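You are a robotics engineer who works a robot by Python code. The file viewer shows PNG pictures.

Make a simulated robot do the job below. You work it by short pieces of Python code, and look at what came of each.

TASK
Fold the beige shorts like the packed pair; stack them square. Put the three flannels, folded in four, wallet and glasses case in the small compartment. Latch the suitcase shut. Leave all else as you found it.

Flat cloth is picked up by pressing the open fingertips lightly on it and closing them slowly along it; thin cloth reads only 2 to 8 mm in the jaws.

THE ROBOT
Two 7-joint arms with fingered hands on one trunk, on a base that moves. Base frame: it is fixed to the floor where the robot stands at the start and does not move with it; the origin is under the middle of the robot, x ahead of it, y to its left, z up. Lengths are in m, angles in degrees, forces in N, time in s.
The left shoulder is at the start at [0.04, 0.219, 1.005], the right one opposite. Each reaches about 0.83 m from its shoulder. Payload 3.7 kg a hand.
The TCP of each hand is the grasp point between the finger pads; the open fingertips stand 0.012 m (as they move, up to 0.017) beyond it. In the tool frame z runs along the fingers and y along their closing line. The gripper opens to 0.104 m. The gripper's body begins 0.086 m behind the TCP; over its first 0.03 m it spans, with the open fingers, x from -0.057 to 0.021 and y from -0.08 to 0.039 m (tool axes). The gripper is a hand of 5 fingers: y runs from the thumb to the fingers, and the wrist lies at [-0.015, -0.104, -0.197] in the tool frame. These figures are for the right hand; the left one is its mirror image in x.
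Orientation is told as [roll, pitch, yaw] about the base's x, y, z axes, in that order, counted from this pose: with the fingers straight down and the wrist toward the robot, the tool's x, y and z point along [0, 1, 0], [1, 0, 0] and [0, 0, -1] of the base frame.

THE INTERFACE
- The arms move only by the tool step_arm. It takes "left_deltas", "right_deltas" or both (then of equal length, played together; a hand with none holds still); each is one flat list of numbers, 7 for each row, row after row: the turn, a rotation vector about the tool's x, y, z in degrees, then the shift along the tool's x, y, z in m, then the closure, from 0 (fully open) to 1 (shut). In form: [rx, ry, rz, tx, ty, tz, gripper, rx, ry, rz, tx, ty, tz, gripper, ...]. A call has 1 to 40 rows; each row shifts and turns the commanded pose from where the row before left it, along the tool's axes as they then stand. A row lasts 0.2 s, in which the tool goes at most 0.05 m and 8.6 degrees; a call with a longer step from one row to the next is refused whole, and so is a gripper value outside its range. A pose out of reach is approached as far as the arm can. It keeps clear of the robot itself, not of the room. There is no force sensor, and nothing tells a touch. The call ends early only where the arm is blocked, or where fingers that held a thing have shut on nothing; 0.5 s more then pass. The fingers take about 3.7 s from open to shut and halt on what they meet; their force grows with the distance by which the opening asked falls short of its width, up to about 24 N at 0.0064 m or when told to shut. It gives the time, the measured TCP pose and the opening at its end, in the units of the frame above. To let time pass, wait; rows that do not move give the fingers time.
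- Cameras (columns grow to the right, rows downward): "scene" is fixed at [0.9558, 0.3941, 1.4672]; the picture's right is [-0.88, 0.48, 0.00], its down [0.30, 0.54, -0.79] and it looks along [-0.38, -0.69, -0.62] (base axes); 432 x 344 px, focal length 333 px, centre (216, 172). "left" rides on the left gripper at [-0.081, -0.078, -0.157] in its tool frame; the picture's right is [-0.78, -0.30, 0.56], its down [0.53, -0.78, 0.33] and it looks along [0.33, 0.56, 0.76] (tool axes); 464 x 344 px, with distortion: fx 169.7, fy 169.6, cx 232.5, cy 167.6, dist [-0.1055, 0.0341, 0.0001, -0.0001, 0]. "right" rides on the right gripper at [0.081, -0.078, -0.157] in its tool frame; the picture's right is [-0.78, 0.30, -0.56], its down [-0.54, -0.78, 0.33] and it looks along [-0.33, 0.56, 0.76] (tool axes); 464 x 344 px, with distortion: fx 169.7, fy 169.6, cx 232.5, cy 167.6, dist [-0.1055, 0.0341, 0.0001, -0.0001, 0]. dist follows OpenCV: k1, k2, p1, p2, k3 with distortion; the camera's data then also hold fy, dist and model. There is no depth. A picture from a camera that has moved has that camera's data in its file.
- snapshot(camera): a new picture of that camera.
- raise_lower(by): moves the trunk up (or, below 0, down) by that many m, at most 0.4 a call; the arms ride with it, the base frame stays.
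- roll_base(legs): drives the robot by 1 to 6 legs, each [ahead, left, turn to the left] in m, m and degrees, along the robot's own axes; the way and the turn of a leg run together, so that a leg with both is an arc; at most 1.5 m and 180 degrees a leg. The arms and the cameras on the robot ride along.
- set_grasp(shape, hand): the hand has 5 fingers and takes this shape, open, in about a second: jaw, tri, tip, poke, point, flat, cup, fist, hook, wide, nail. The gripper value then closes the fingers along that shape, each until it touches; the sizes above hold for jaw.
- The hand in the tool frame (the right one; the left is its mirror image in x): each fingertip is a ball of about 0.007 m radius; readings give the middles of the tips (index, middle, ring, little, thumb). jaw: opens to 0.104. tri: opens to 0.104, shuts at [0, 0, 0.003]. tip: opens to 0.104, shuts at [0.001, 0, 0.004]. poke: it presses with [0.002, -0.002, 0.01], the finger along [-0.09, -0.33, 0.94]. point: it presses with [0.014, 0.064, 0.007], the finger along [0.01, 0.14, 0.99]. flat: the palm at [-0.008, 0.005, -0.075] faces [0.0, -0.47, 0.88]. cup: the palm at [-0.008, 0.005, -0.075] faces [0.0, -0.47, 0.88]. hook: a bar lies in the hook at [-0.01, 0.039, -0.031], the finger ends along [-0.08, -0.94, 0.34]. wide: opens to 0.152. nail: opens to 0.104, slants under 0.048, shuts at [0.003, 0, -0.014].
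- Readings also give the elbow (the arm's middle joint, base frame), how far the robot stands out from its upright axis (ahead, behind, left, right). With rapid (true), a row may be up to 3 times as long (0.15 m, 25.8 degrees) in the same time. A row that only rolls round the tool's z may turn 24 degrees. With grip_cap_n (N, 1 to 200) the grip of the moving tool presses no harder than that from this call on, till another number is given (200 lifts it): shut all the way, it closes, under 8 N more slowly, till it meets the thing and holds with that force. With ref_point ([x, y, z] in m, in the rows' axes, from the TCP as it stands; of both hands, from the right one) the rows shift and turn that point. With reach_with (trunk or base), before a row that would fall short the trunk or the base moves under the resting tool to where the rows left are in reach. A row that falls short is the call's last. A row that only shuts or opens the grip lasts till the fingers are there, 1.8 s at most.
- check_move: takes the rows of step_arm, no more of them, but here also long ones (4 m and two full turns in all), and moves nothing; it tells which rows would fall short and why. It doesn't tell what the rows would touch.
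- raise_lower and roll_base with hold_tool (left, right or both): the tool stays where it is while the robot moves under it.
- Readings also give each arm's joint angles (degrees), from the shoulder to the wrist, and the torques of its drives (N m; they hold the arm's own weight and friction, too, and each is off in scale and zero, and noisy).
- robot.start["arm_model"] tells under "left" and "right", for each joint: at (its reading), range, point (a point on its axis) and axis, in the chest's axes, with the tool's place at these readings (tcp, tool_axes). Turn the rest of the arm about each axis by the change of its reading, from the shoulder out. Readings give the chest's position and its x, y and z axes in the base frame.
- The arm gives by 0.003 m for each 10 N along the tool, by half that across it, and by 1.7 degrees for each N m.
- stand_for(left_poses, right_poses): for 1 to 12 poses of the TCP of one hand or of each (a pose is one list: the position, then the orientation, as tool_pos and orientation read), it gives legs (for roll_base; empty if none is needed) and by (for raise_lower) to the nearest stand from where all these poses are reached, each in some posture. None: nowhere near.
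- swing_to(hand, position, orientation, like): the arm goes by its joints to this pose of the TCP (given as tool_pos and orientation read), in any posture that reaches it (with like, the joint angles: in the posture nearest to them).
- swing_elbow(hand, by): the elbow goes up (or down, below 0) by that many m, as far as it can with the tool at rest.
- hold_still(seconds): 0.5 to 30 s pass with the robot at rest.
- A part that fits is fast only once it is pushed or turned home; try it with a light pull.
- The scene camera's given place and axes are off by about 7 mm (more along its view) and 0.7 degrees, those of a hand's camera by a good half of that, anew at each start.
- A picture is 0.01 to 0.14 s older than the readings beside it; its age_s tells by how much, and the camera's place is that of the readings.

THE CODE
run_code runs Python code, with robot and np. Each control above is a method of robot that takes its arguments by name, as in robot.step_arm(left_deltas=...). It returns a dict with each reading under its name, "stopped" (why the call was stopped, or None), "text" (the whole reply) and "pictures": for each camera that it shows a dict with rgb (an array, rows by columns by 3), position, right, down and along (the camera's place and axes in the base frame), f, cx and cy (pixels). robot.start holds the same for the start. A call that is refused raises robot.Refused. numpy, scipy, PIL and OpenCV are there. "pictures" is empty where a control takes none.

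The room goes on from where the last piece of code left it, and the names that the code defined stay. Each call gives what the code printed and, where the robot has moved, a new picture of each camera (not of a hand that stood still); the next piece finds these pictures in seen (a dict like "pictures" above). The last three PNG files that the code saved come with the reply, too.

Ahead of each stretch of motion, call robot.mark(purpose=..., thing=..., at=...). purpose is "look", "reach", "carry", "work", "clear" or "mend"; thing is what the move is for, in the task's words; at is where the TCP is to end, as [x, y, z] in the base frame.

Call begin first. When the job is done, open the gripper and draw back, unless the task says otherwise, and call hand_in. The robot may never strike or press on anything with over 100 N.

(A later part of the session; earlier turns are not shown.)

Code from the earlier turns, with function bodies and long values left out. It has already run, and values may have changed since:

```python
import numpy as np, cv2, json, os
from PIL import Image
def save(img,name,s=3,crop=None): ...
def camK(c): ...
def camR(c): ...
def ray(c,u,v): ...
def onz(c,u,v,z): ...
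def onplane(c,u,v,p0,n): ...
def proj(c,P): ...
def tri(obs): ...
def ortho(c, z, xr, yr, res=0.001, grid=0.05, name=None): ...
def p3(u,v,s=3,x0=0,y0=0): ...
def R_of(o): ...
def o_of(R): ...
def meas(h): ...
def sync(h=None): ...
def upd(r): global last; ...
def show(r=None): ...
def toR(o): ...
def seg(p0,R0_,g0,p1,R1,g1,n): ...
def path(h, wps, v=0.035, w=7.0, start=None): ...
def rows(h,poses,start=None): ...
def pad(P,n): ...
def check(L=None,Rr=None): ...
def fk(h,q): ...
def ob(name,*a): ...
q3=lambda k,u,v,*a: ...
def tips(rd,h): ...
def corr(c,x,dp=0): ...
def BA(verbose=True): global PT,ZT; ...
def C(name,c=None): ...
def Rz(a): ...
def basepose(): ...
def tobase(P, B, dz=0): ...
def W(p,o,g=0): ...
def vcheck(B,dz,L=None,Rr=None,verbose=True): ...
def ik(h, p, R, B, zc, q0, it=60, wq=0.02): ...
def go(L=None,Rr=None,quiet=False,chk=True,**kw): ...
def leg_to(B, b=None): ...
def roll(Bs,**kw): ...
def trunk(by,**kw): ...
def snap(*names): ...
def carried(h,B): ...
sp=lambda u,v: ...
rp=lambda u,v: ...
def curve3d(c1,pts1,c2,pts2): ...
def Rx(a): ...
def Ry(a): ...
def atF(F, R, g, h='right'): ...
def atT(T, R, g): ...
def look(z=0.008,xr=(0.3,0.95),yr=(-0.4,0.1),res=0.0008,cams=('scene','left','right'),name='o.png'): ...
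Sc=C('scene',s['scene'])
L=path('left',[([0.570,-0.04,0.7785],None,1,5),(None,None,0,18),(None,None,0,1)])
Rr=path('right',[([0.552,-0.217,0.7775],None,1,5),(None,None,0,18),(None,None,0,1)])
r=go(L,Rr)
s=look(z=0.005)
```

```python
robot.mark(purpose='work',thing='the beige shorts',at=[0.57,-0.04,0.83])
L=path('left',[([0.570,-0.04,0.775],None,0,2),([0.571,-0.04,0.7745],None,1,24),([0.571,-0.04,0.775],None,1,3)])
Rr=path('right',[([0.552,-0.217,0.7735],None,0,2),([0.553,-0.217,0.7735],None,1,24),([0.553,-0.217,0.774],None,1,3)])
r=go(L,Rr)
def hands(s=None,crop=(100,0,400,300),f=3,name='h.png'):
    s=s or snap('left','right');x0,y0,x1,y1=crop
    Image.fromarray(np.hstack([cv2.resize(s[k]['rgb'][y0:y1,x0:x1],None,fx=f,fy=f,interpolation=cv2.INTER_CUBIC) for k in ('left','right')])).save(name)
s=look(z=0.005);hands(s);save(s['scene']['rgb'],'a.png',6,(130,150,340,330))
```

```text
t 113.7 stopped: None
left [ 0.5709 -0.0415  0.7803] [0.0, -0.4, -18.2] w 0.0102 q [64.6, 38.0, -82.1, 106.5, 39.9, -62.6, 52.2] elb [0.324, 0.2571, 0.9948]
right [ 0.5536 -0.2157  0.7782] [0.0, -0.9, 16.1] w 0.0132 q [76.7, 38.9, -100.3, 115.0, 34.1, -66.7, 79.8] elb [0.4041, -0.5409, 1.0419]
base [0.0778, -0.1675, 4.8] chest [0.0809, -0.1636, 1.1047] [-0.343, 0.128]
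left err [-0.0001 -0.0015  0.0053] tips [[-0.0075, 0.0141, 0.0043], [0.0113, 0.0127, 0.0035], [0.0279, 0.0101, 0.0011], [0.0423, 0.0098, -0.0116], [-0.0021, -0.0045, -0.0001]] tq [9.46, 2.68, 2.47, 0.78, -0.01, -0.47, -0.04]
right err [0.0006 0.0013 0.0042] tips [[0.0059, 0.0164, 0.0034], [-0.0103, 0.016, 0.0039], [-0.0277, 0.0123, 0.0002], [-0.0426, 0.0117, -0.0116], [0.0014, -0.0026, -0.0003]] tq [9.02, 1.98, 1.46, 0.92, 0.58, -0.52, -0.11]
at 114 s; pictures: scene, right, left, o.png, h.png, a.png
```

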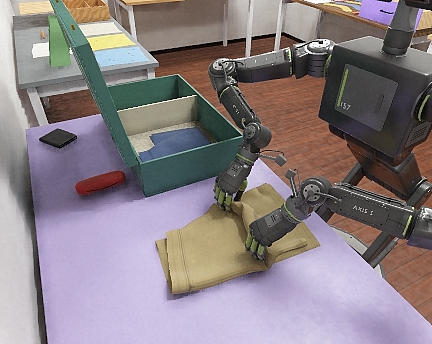

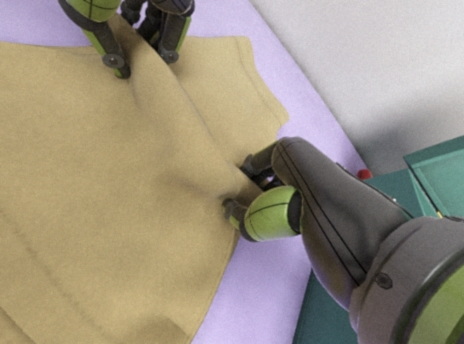

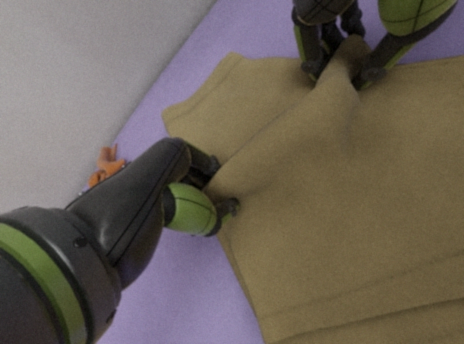

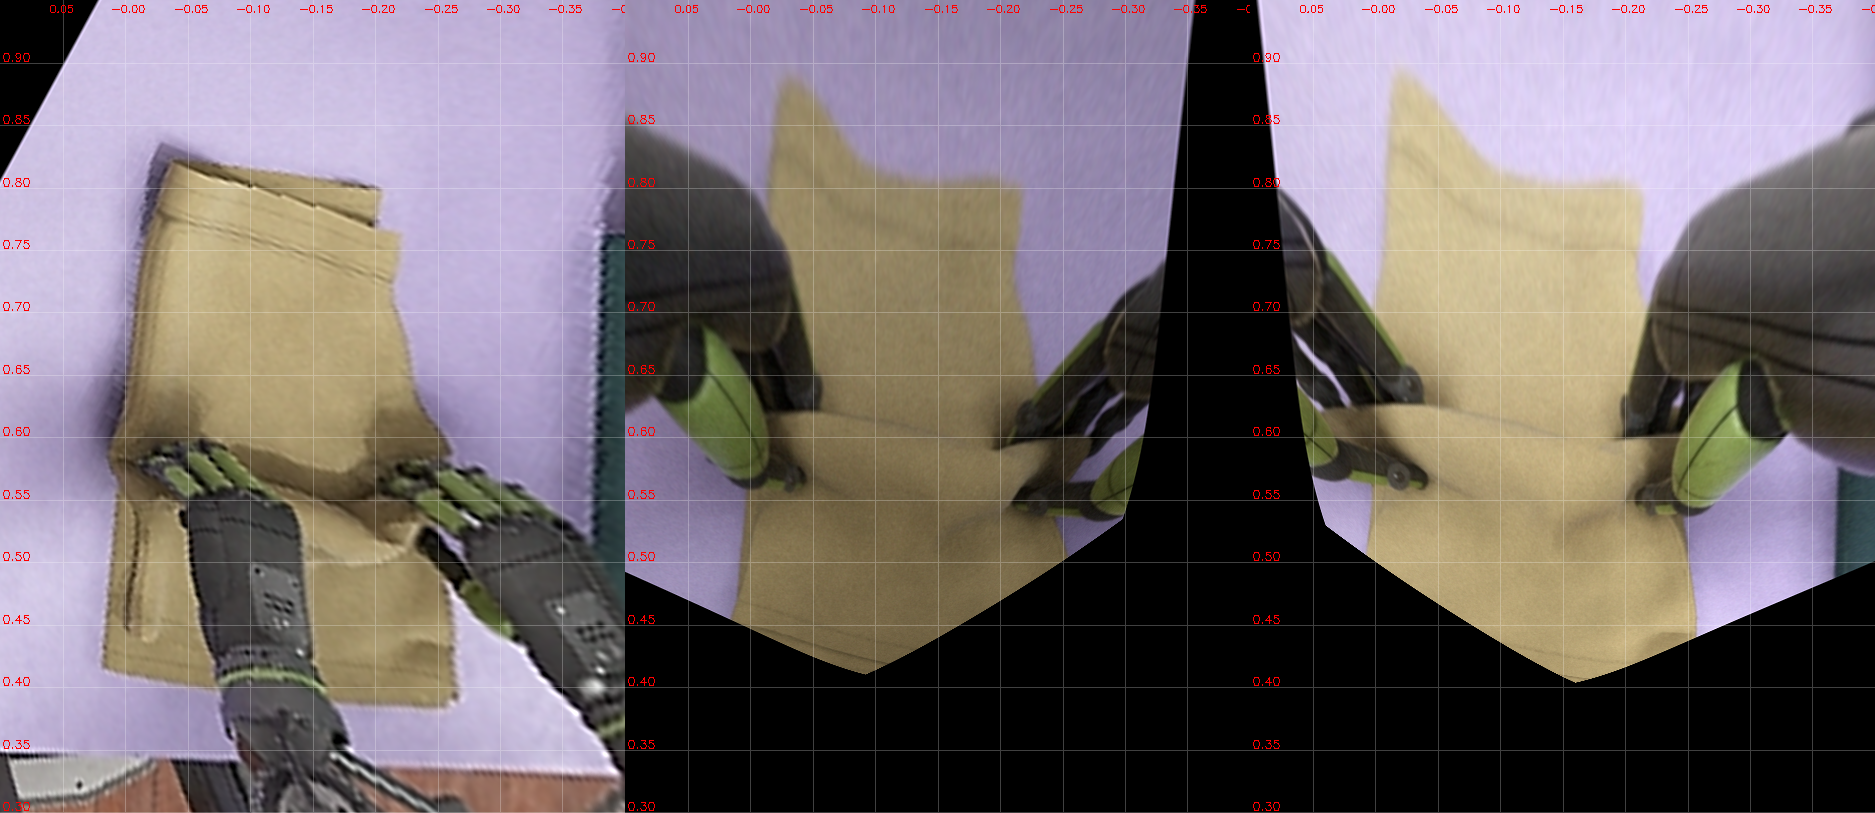

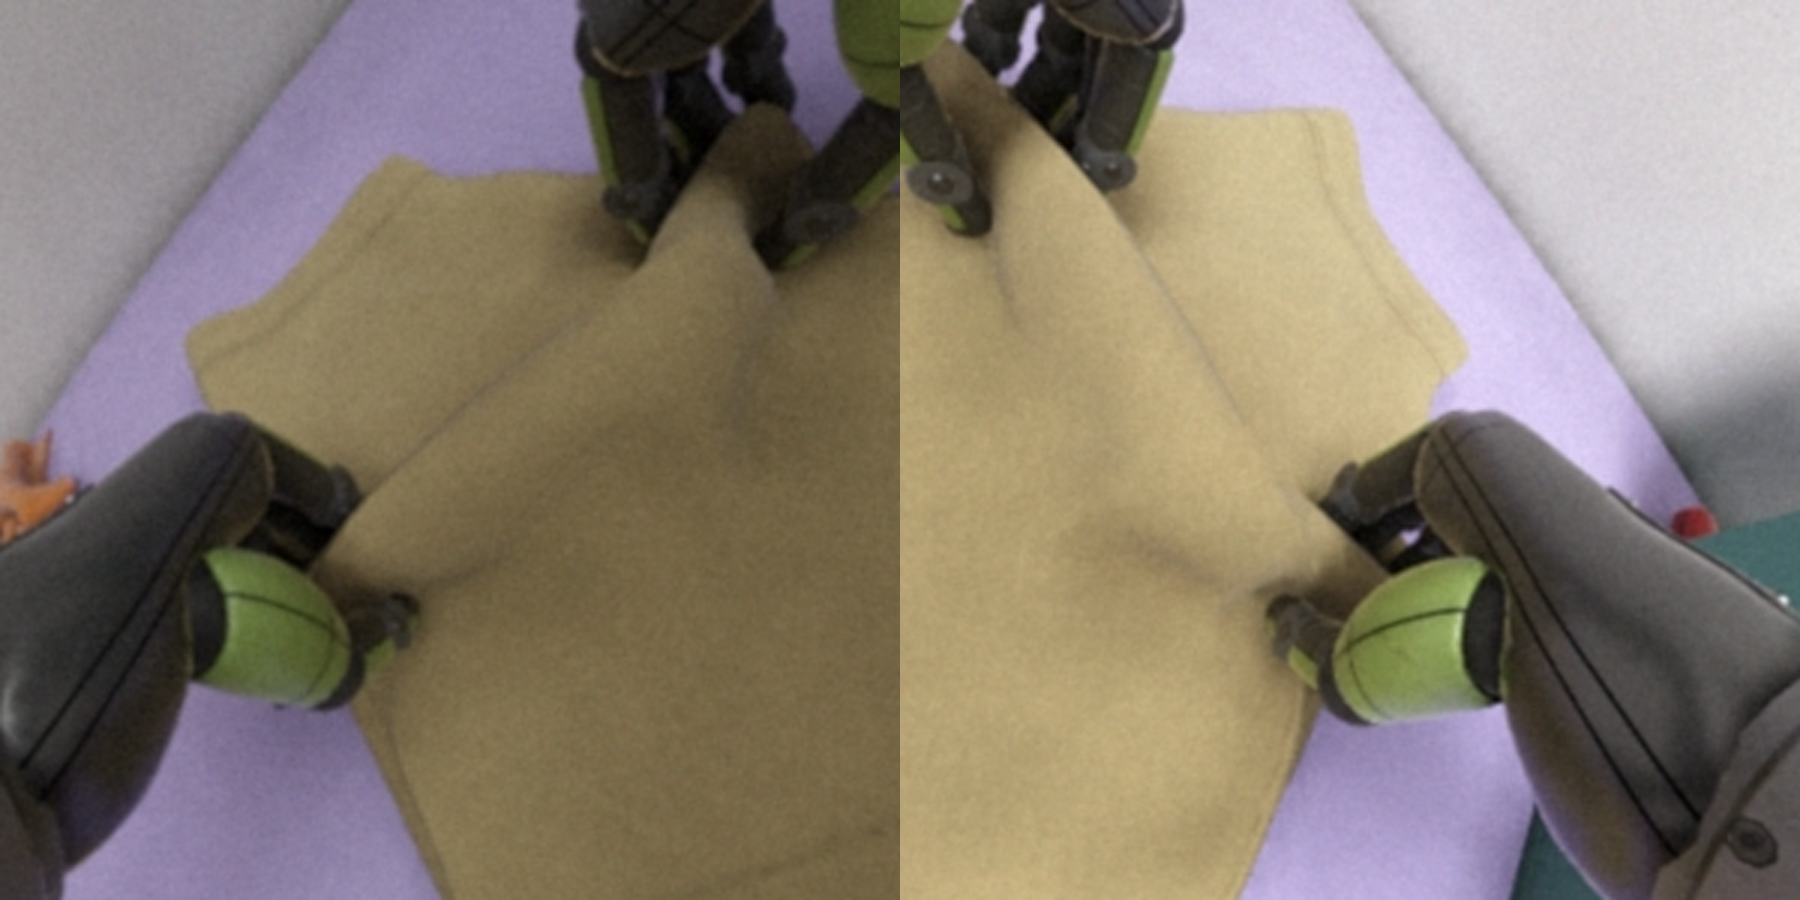

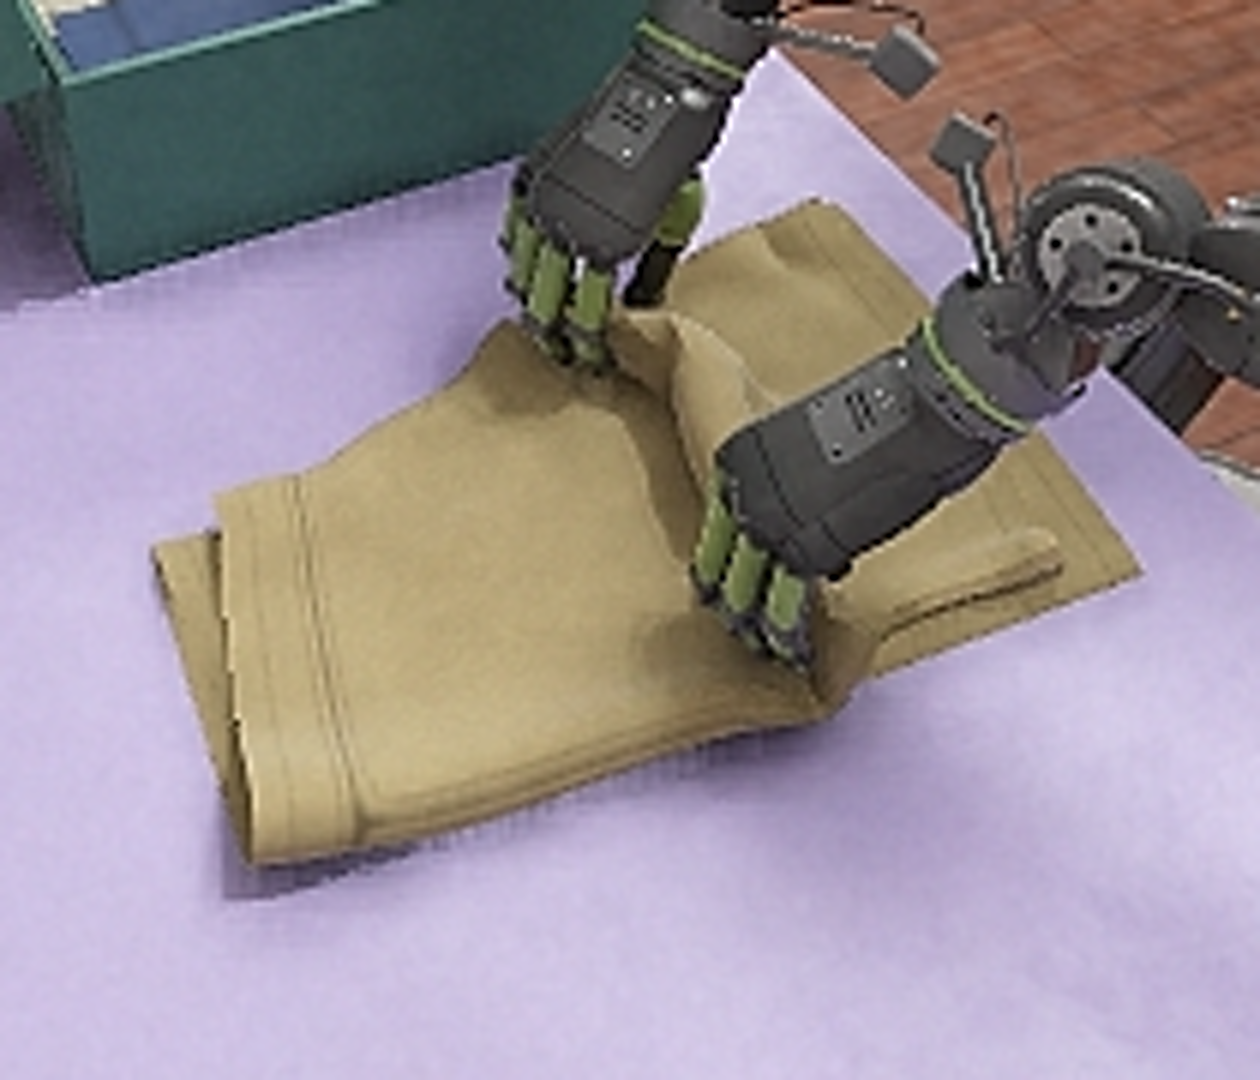

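```python
robot.mark(purpose='work',thing='the beige shorts',at=[0.571,-0.04,0.86])
r=go(path('left',[([0.571,-0.04,0.79],None,1,3),([0.571,-0.038,0.86],None,1,5)]),path('right',[([0.553,-0.217,0.79],None,1,3),([0.553,-0.219,0.86],None,1,5)]))
s=look(z=0.003);hands(s,(0,0,464,344),2);save(s['scene']['rgb'],'a.png',6,(130,150,340,330))
```

```text
t 115.8 stopped: None
left [ 0.5694 -0.0393  0.8606] [0.1, 0.1, -18.2] w 0.0096 q [73.0, 39.3, -78.0, 111.4, 50.2, -71.0, 50.5] elb [0.333, 0.2639, 1.0349]
right [ 0.5523 -0.2194  0.8586] [0.1, -0.2, 15.9] w 0.0125 q [85.7, 41.2, -95.1, 120.3, 47.0, -72.9, 75.7] elb [0.4051, -0.551, 1.0862]
base [0.0778, -0.1675, 4.8] chest [0.0829, -0.1638, 1.1057] [-0.343, 0.128]
left err [-0.0016 -0.0013  0.0006] tips [[-0.0046, 0.013, 0.0038], [0.0132, 0.0115, 0.0032], [0.0267, 0.0092, 0.0004], [0.0415, 0.0083, -0.0123], [-0.0021, -0.0045, -0.0001]] tq [14.25, 1.8, 6.11, 0.43, -0.94, -0.11, -0.01]
right err [-0.0007 -0.0004 -0.0014] tips [[0.0069, 0.0163, 0.0041], [-0.0107, 0.0155, 0.0041], [-0.0271, 0.0106, 0.0005], [-0.0424, 0.0109, -0.0125], [0.0028, -0.003, 0.0005]] tq [14.64, 1.2, 5.88, 0.61, -0.68, -0.42, -0.09]
at 116 s; pictures: scene, right, left, o.png, h.png, a.png
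```

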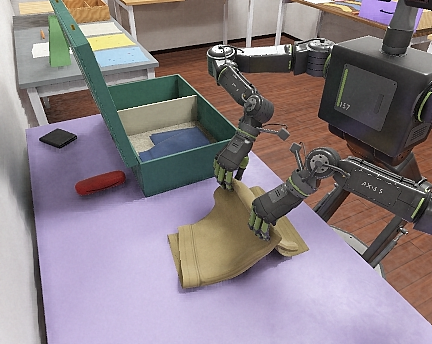

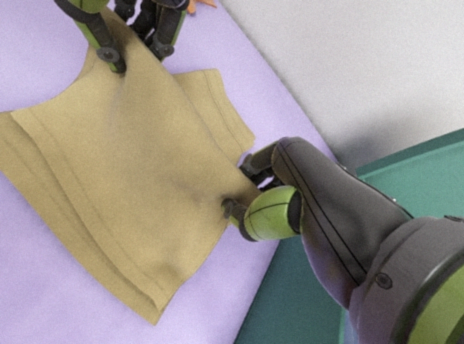

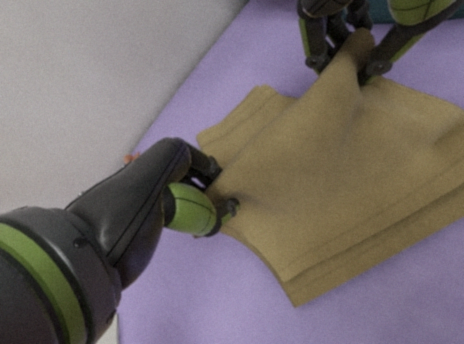

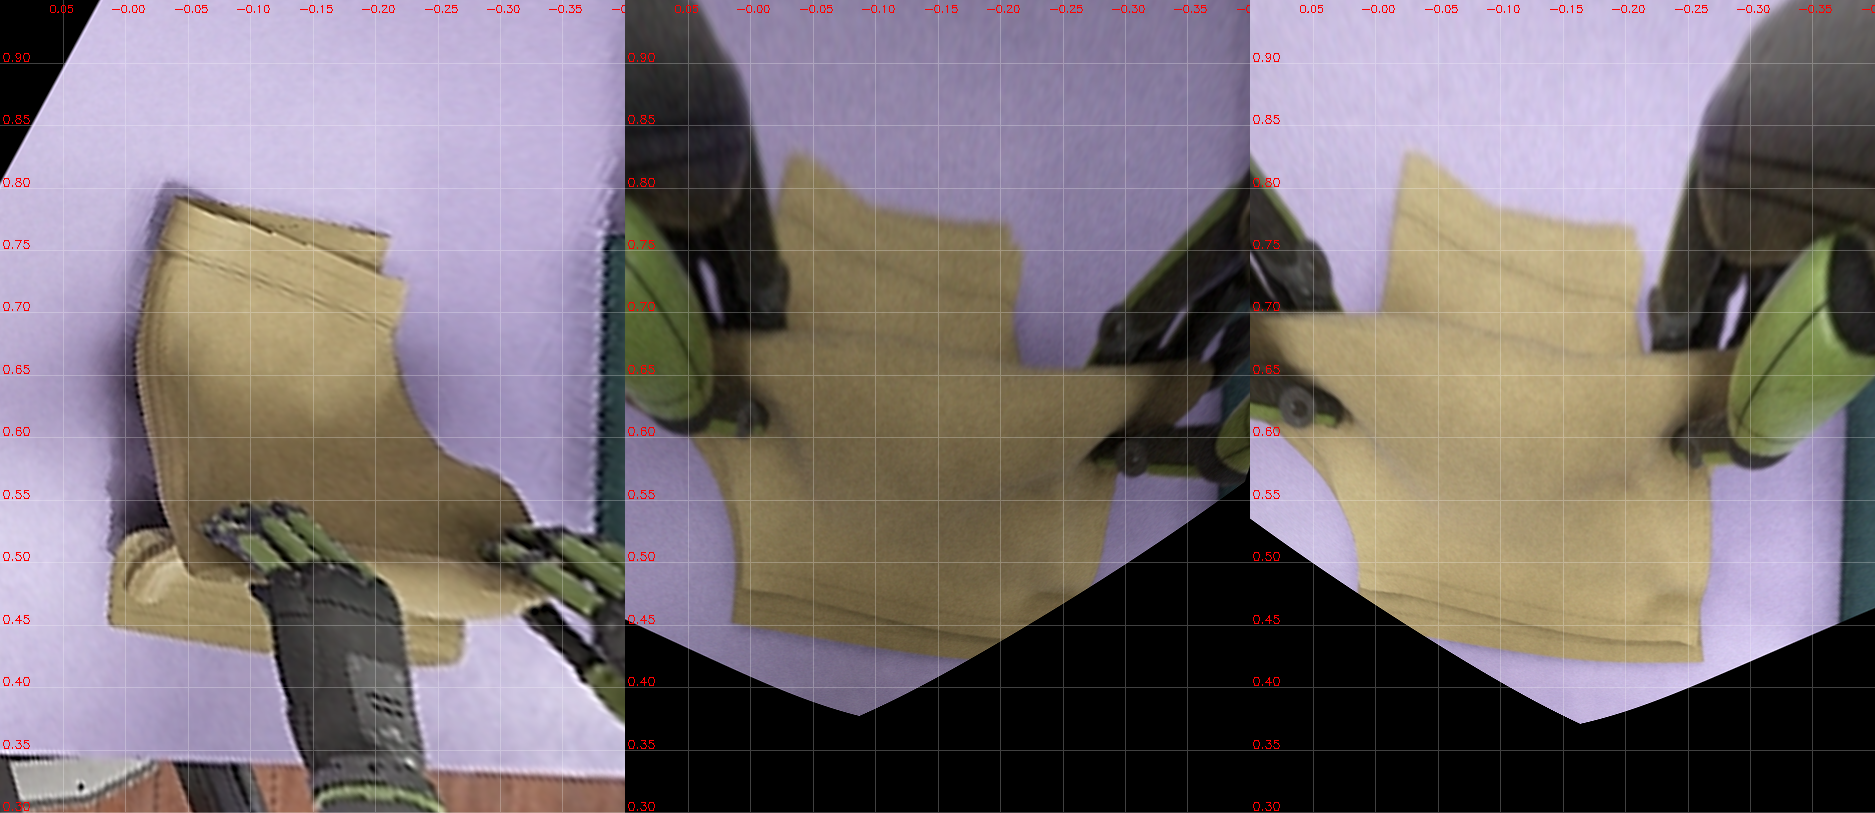

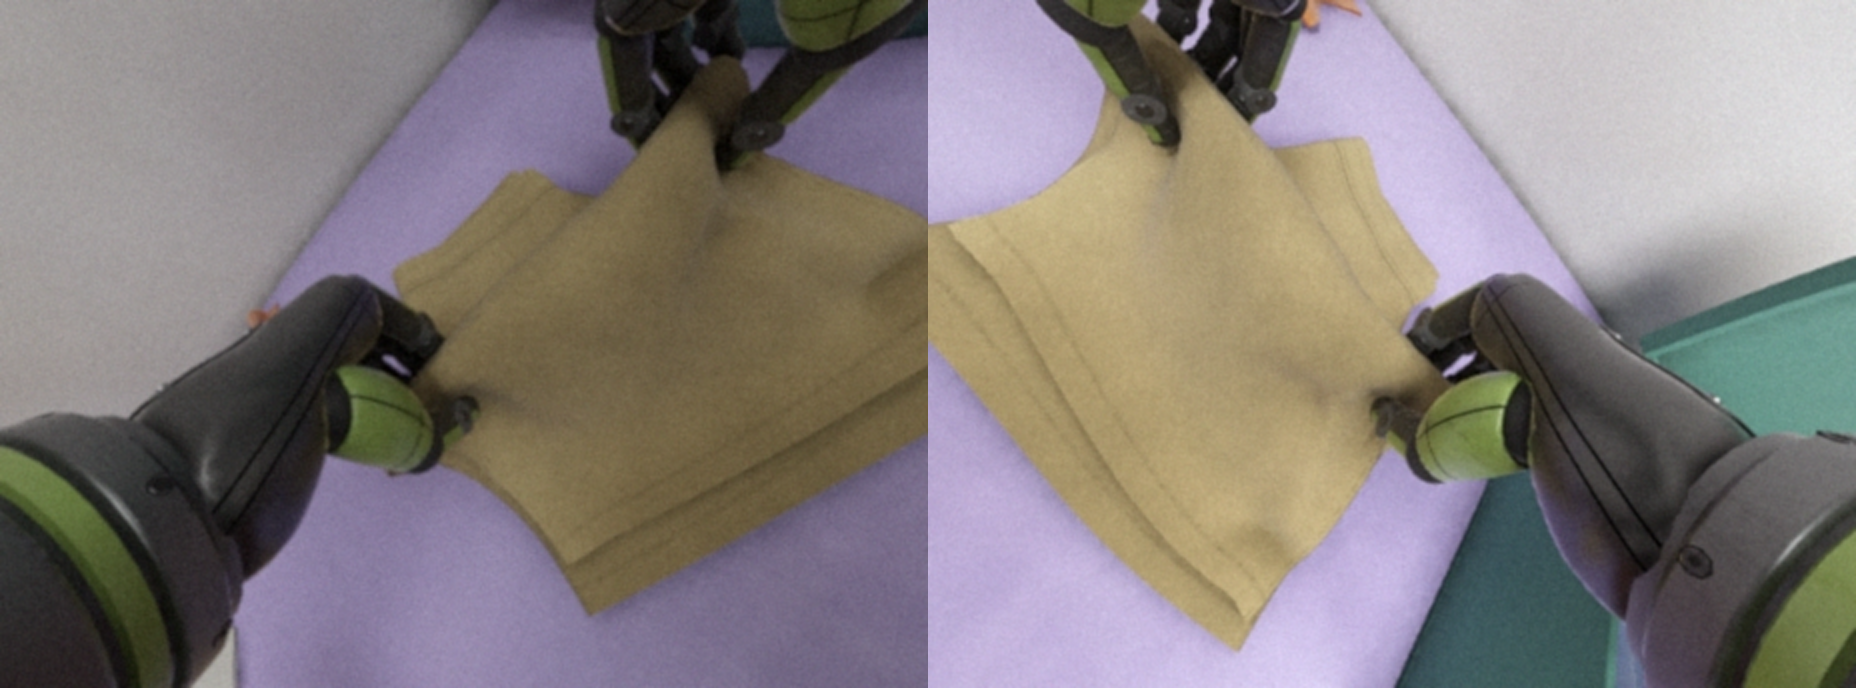

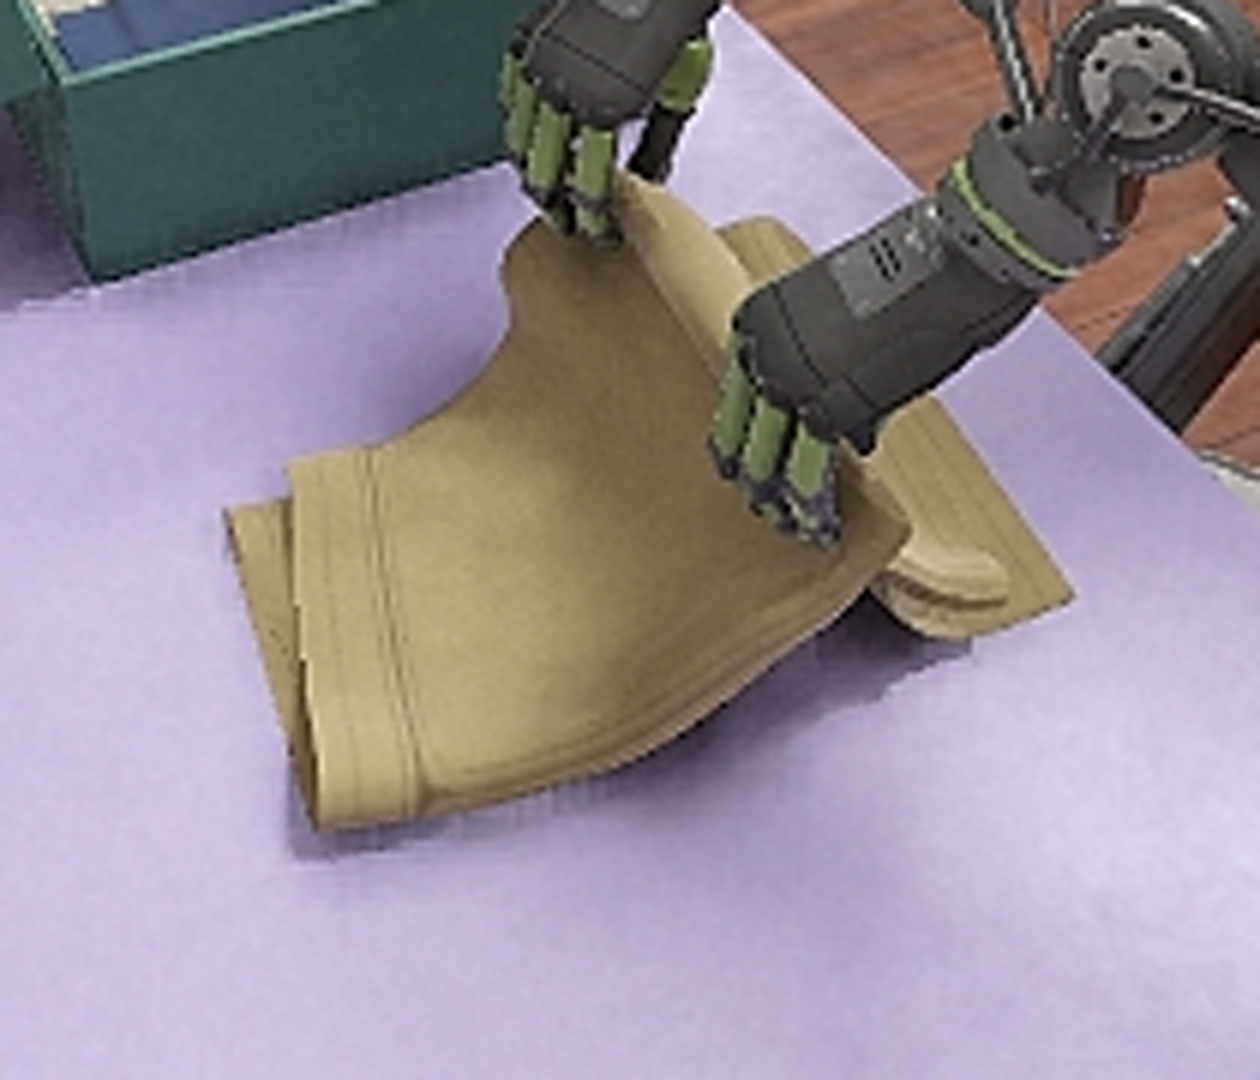

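```python
robot.mark(purpose='carry',thing='the beige shorts',at=[0.571,-0.04,1.18])
r=go(path('left',[([0.571,-0.038,1.06],None,1,10)]),path('right',[([0.555,-0.219,1.06],None,1,10)]),quiet=True)
r=trunk(0.12);show(r)
s=snap('scene','left','right');hands(s,(0,0,464,344),2);save(s['scene']['rgb'],'a.png',5,(130,30,380,300))
```

```text
t 120.5 stopped: None
left [ 0.5698 -0.0387  1.1803] [0.2, 0.2, -18.2] w 0.0096 q [94.8, 35.2, -66.6, 105.1, 73.7, -88.6, 44.4] elb [0.355, 0.247, 1.257]
right [ 0.5548 -0.2198  1.1786] [0.1, -0.2, 16.1] w 0.0122 q [108.0, 39.3, -81.6, 113.6, 77.3, -85.8, 63.9] elb [0.397, -0.5439, 1.3091]
base [0.0779, -0.1675, 4.8] chest [0.0841, -0.1638, 1.2262] [-0.463, 0.008]
at 121 s; pictures: scene, right, left, h.png, a.png
```

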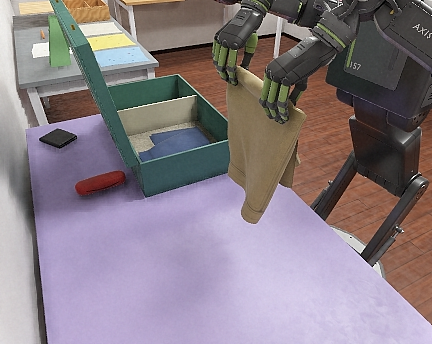

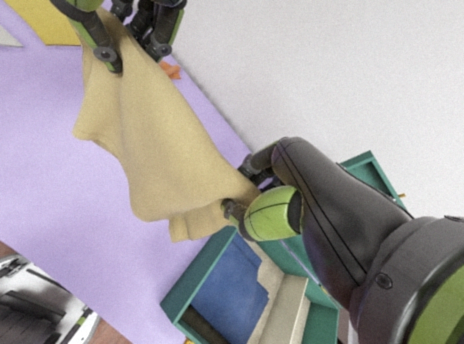

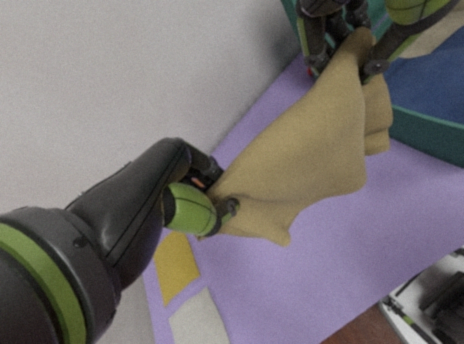

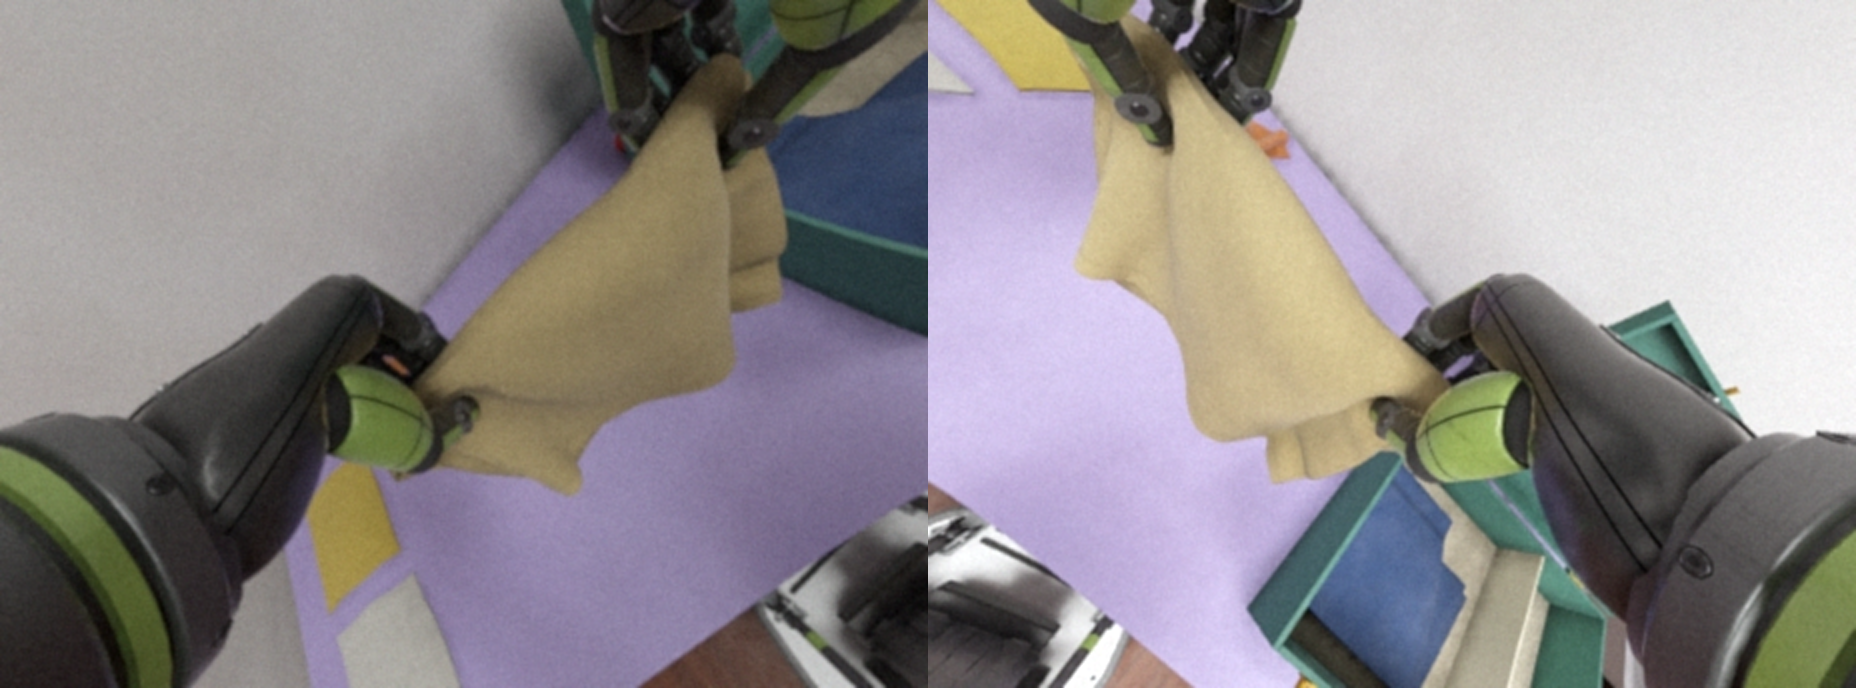

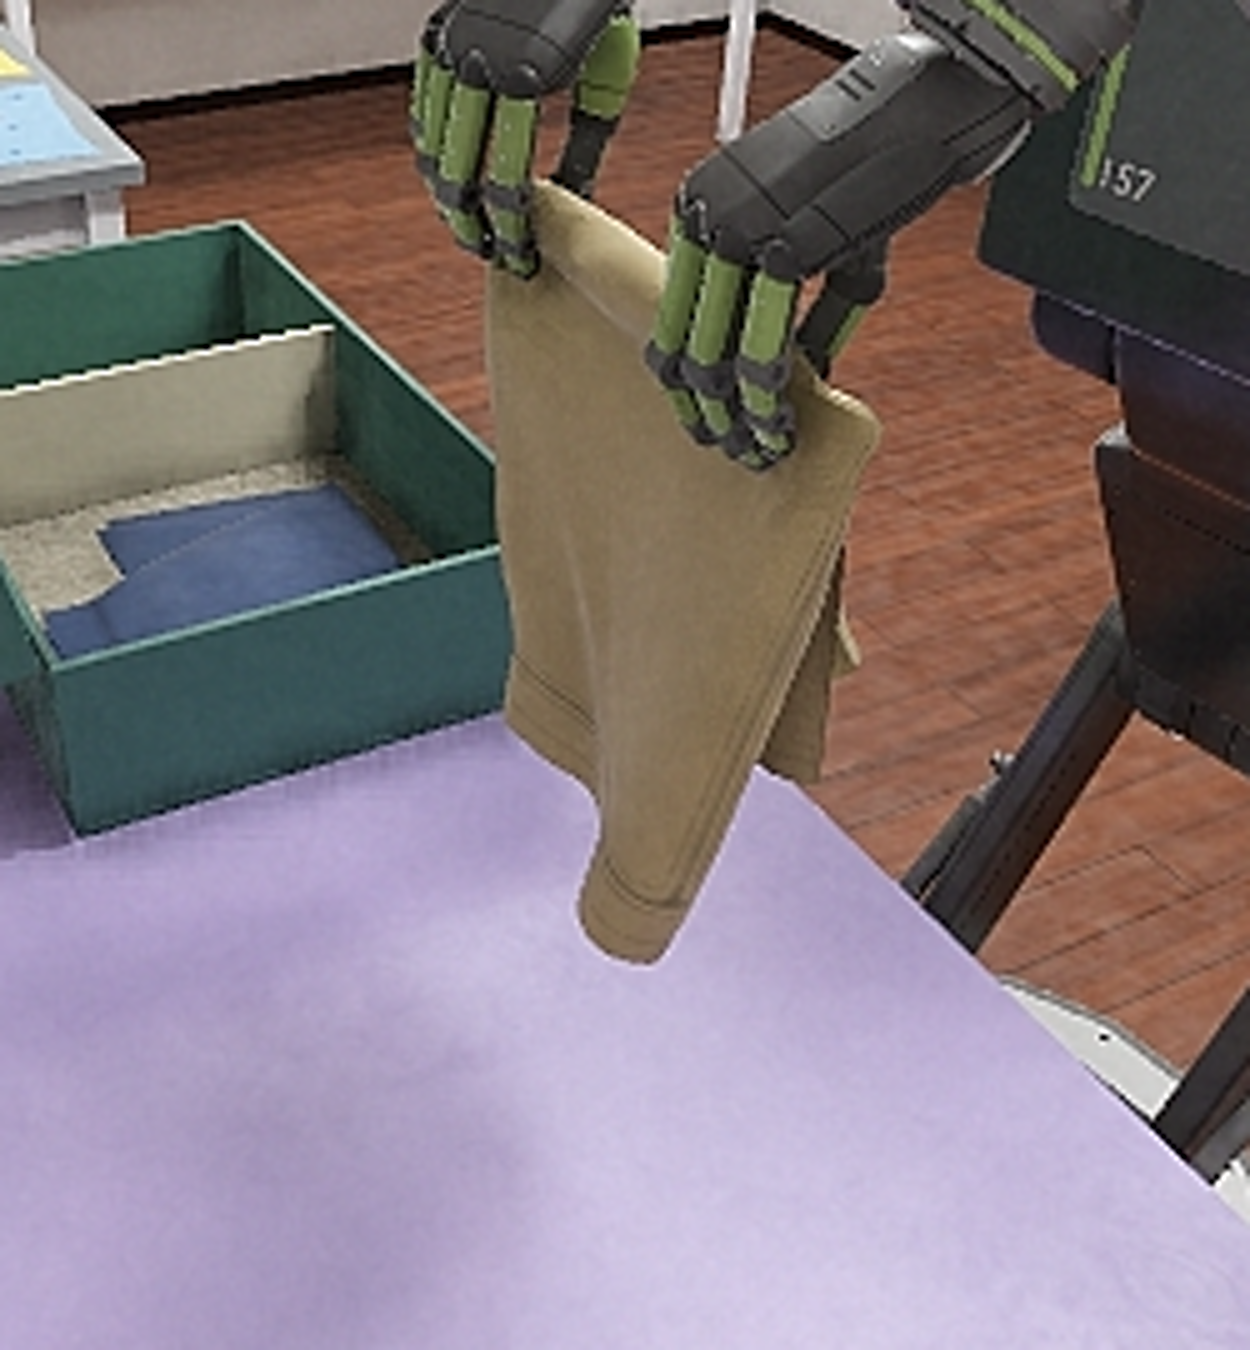

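```python
robot.mark(purpose='carry',thing='the beige shorts',at=[0.705,-0.483,1.12])
r=roll((0.128,-0.60,4.8))
oL=[-6,0,-10];oR=[6,0,3]
L=path('left',[([0.695,-0.481,1.15],oL,1,6),([0.705,-0.482,1.07],oL,1,5)])
Rr=path('right',[([0.681,-0.664,1.15],oR,1,6),([0.691,-0.665,1.07],oR,1,5)])
r=go(L,Rr)
s=snap('scene','left','right');hands(s,(0,0,464,344),2);save(s['scene']['rgb'],'a.png',6,(70,20,270,210))
```

```text
t 124.9 stopped: None
left [ 0.6194 -0.4672  1.1807] [0.2, 0.2, -18.2] w 0.0096 q [94.9, 35.1, -66.7, 105.0, 73.7, -88.6, 44.5] elb [0.4042, -0.181, 1.257]
right [ 0.6037 -0.6476  1.179 ] [0.1, -0.2, 16.0] w 0.0122 q [108.1, 39.2, -81.6, 113.6, 77.3, -85.9, 64.0] elb [0.4471, -0.9712, 1.3091]
base [0.129, -0.5919, 4.6] chest [0.1332, -0.592, 1.2261] [-0.464, 0.008]
t 127.8 stopped: None
left [ 0.7047 -0.4829  1.0686] [-6.1, 0.2, -10.0] w 0.0092 q [82.8, 29.1, -72.4, 90.4, 61.3, -73.7, 47.2] elb [0.423, -0.2088, 1.1971]
right [ 0.6907 -0.6636  1.0696] [6.0, 0.0, 3.1] w 0.0122 q [94.3, 39.3, -88.3, 103.1, 61.8, -74.0, 71.3] elb [0.4589, -0.97, 1.2469]
base [0.129, -0.5919, 4.6] chest [0.134, -0.5915, 1.2265] [-0.464, 0.008]
left err [-0.0003 -0.0009 -0.0014] tips [[-0.0046, 0.013, 0.0038], [0.0132, 0.0115, 0.0032], [0.0276, 0.0077, 0.0008], [0.0415, 0.0083, -0.0123], [-0.0021, -0.0045, -0.0001]] tq [16.22, 2.1, 6.71, 0.45, -1.13, 0.31, 0.04]
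right err [-0.0003  0.0014 -0.0004] tips [[0.0069, 0.0163, 0.0041], [-0.0107, 0.0155, 0.0041], [-0.0279, 0.0098, -0.0004], [-0.0424, 0.0109, -0.0125], [0.0028, -0.003, 0.0005]] tq [16.22, 1.64, 5.89, -0.4, -1.07, -0.24, 0.01]
at 128 s; pictures: scene, right, left, h.png, a.png
```

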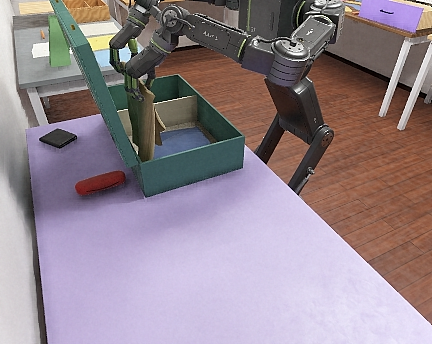

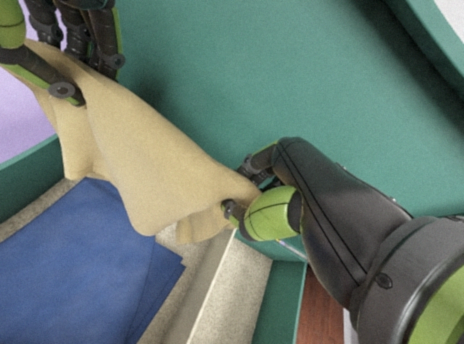

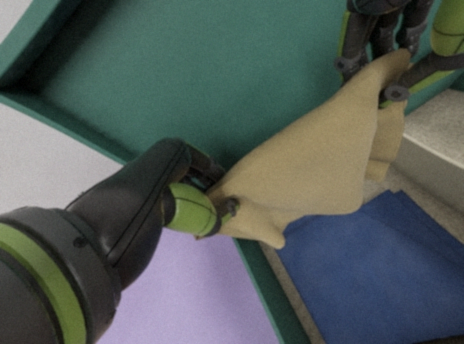

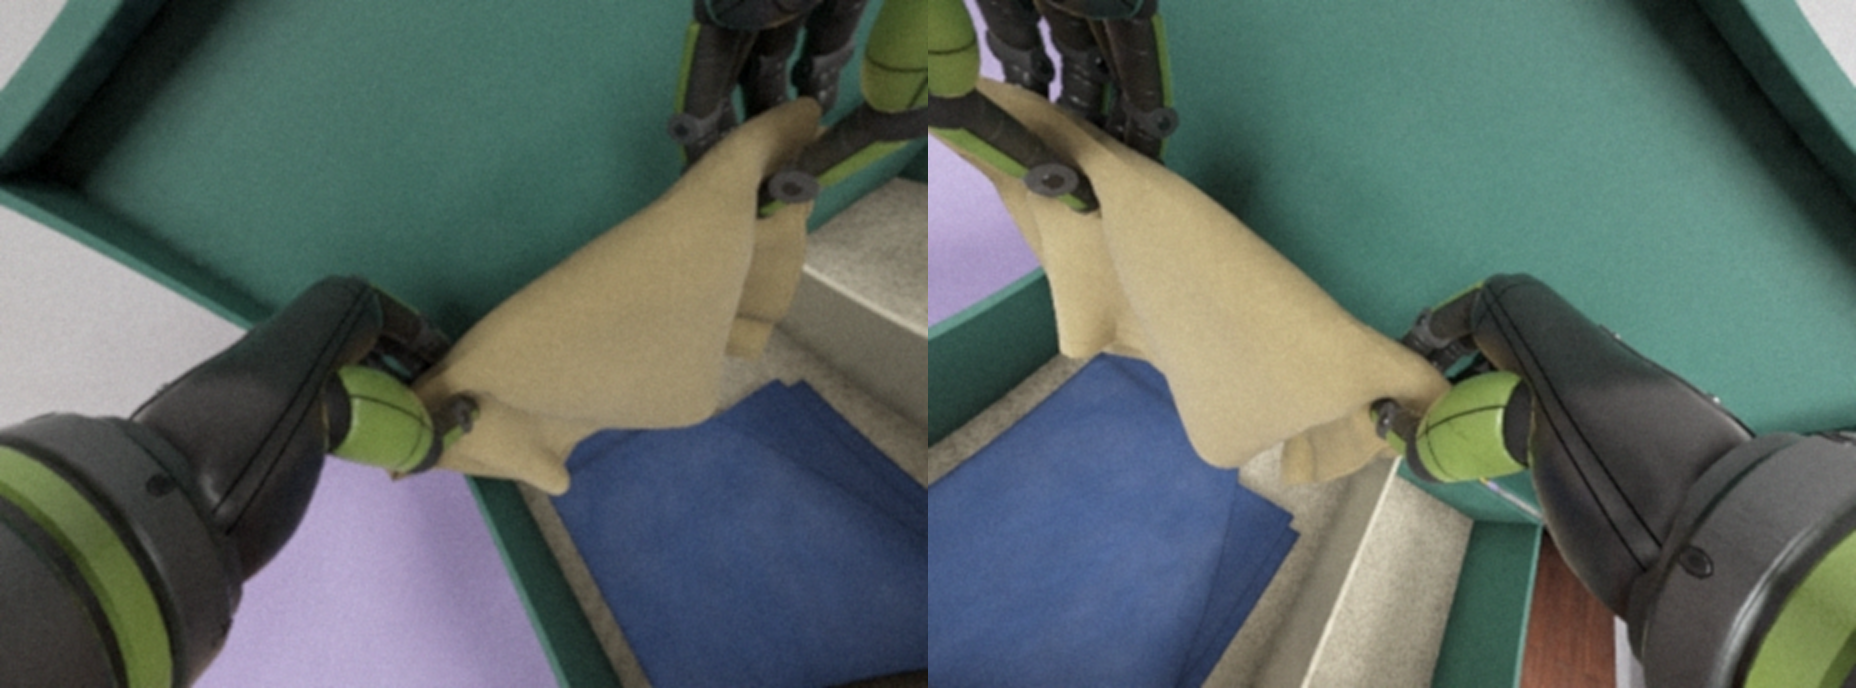

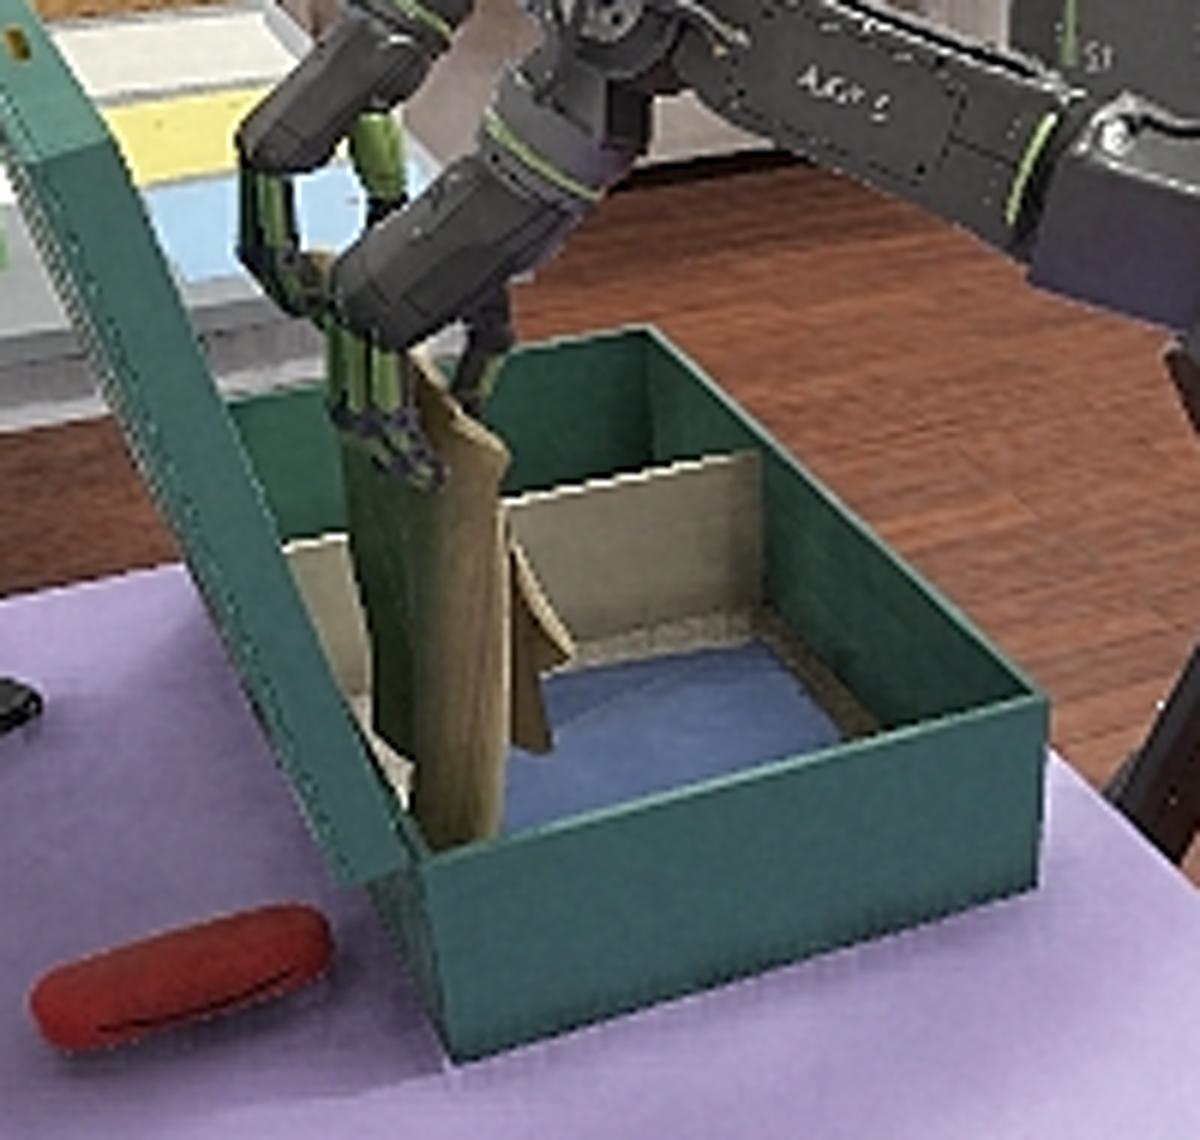

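```python
Sc,Lc,Rc=C('scene'),C('left'),C('right')
print('hem inner corner',tri([(Lc,*p3(566,492,2)),(Rc,*p3(1064-928,356,2)),(Sc,*p3(575,660,6,70,20))]))
print('hem outer corner',tri([(Lc,*p3(758,357,2)),(Rc,*p3(1285-928,482,2))]))
print('blue hem',tri([(Lc,*p3(803,380,2)),(Rc,*p3(1298-928,532,2))]),onz(Lc,*p3(803,380,2),0.775),onz(Rc,*p3(1298-928,532,2),0.775))
print('inner leg corner',onplane(Sc,*p3(552,752,6,70,20),[0,-0.45,0],[0,1,0]))
s=look(z=0.015,xr=(0.35,0.82),yr=(-0.8,-0.35),res=0.0007,cams=('left','right'))
```

```text
hem inner corner (array([ 0.6484, -0.4728,  0.9346]), [0.0043, 0.0035, 0.0026])
hem outer corner (array([ 0.6473, -0.6536,  0.9361]), [0.0003, 0.0003])
blue hem (array([ 0.6208, -0.7132,  0.8124]), [0.0009, 0.0009]) [ 0.6201 -0.7291  0.775 ] [ 0.6222 -0.723   0.775 ]
inner leg corner [ 0.6709 -0.45    0.8969]
at 129 s; pictures: o.png
```

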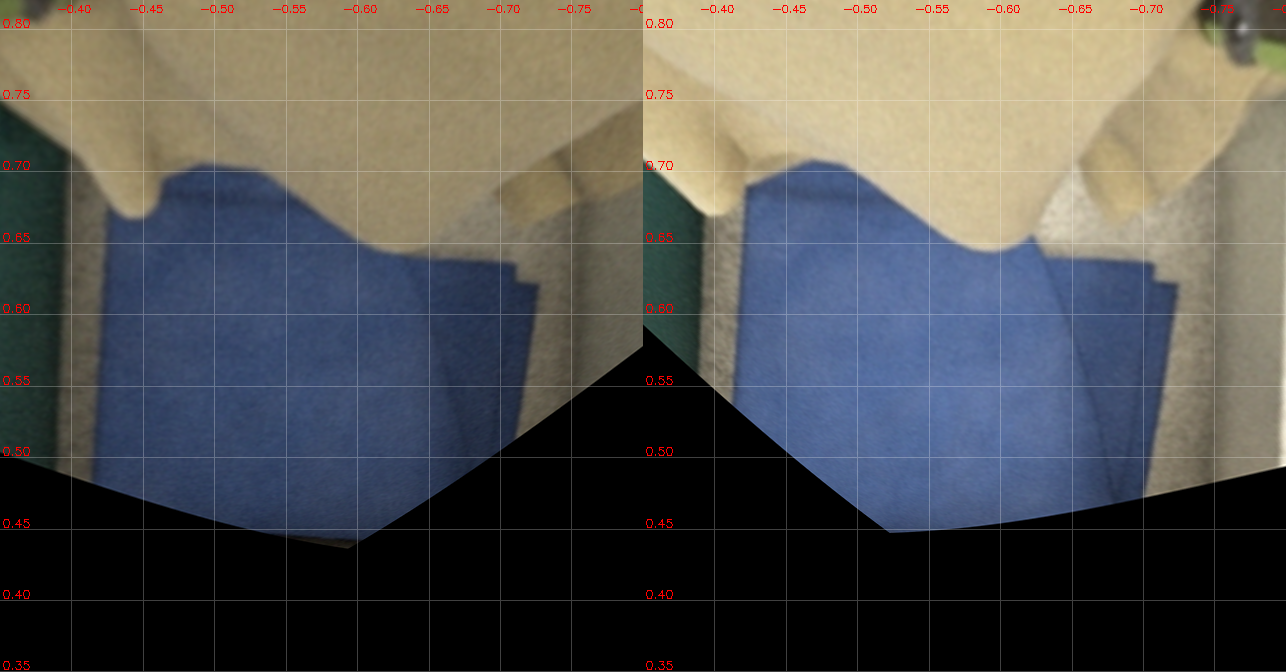

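```python
robot.mark(purpose='carry',thing='the beige shorts',at=[0.60,-0.476,0.91])
def both(pts,pitch=None,g=1):
    L=[];Rr=[]
    for i,(x,z,n) in enumerate(pts):
        y=-0.482+(0.705-x)*0.06; pt=0 if pitch is None else pitch[i]
        L.append(([x,y,z],Ry(pt)@R_of(oL),g,n));Rr.append(([x-0.014,y-0.183,z],Ry(pt)@R_of(oR),g,n))
    return path('left',L),path('right',Rr)
r=go(*both([(0.715,1.04,2),(0.69,1.0,3),(0.655,0.96,3),(0.60,0.915,4)]))
s=snap('scene','left','right');hands(s,(0,0,464,344),2);save(s['scene']['rgb'],'a.png',7,(100,50,270,210))
```

```text
t 131.8 stopped: None
left [ 0.5997 -0.4764  0.9142] [-6.1, 0.0, -10.0] w 0.0092 q [63.2, 39.8, -80.1, 112.7, 38.6, -66.7, 64.2] elb [0.3648, -0.1631, 1.1139]
right [ 0.5851 -0.6573  0.915 ] [5.9, -0.2, 3.0] w 0.0122 q [76.6, 42.2, -98.8, 121.8, 33.8, -73.8, 94.5] elb [0.4441, -0.9841, 1.166]
base [0.129, -0.5919, 4.6] chest [0.1321, -0.5911, 1.2259] [-0.464, 0.008]
left err [-0.0003 -0.0007 -0.0008] tips [[-0.0046, 0.013, 0.0038], [0.0132, 0.0115, 0.0032], [0.0276, 0.0077, 0.0008], [0.0415, 0.0083, -0.0123], [-0.0008, -0.005, 0.0002]] tq [12.21, 3.24, 5.81, 1.76, -0.93, -0.17, 0.03]
right err [-0.0009  0.0014  0.    ] tips [[0.0069, 0.0163, 0.0041], [-0.0107, 0.0155, 0.0041], [-0.0279, 0.0098, -0.0004], [-0.0424, 0.0109, -0.0125], [0.0028, -0.003, 0.0005]] tq [13.28, 1.59, 4.97, 1.11, -0.66, -0.63, -0.05]
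at 132 s; pictures: scene, right, left, h.png, a.png
```

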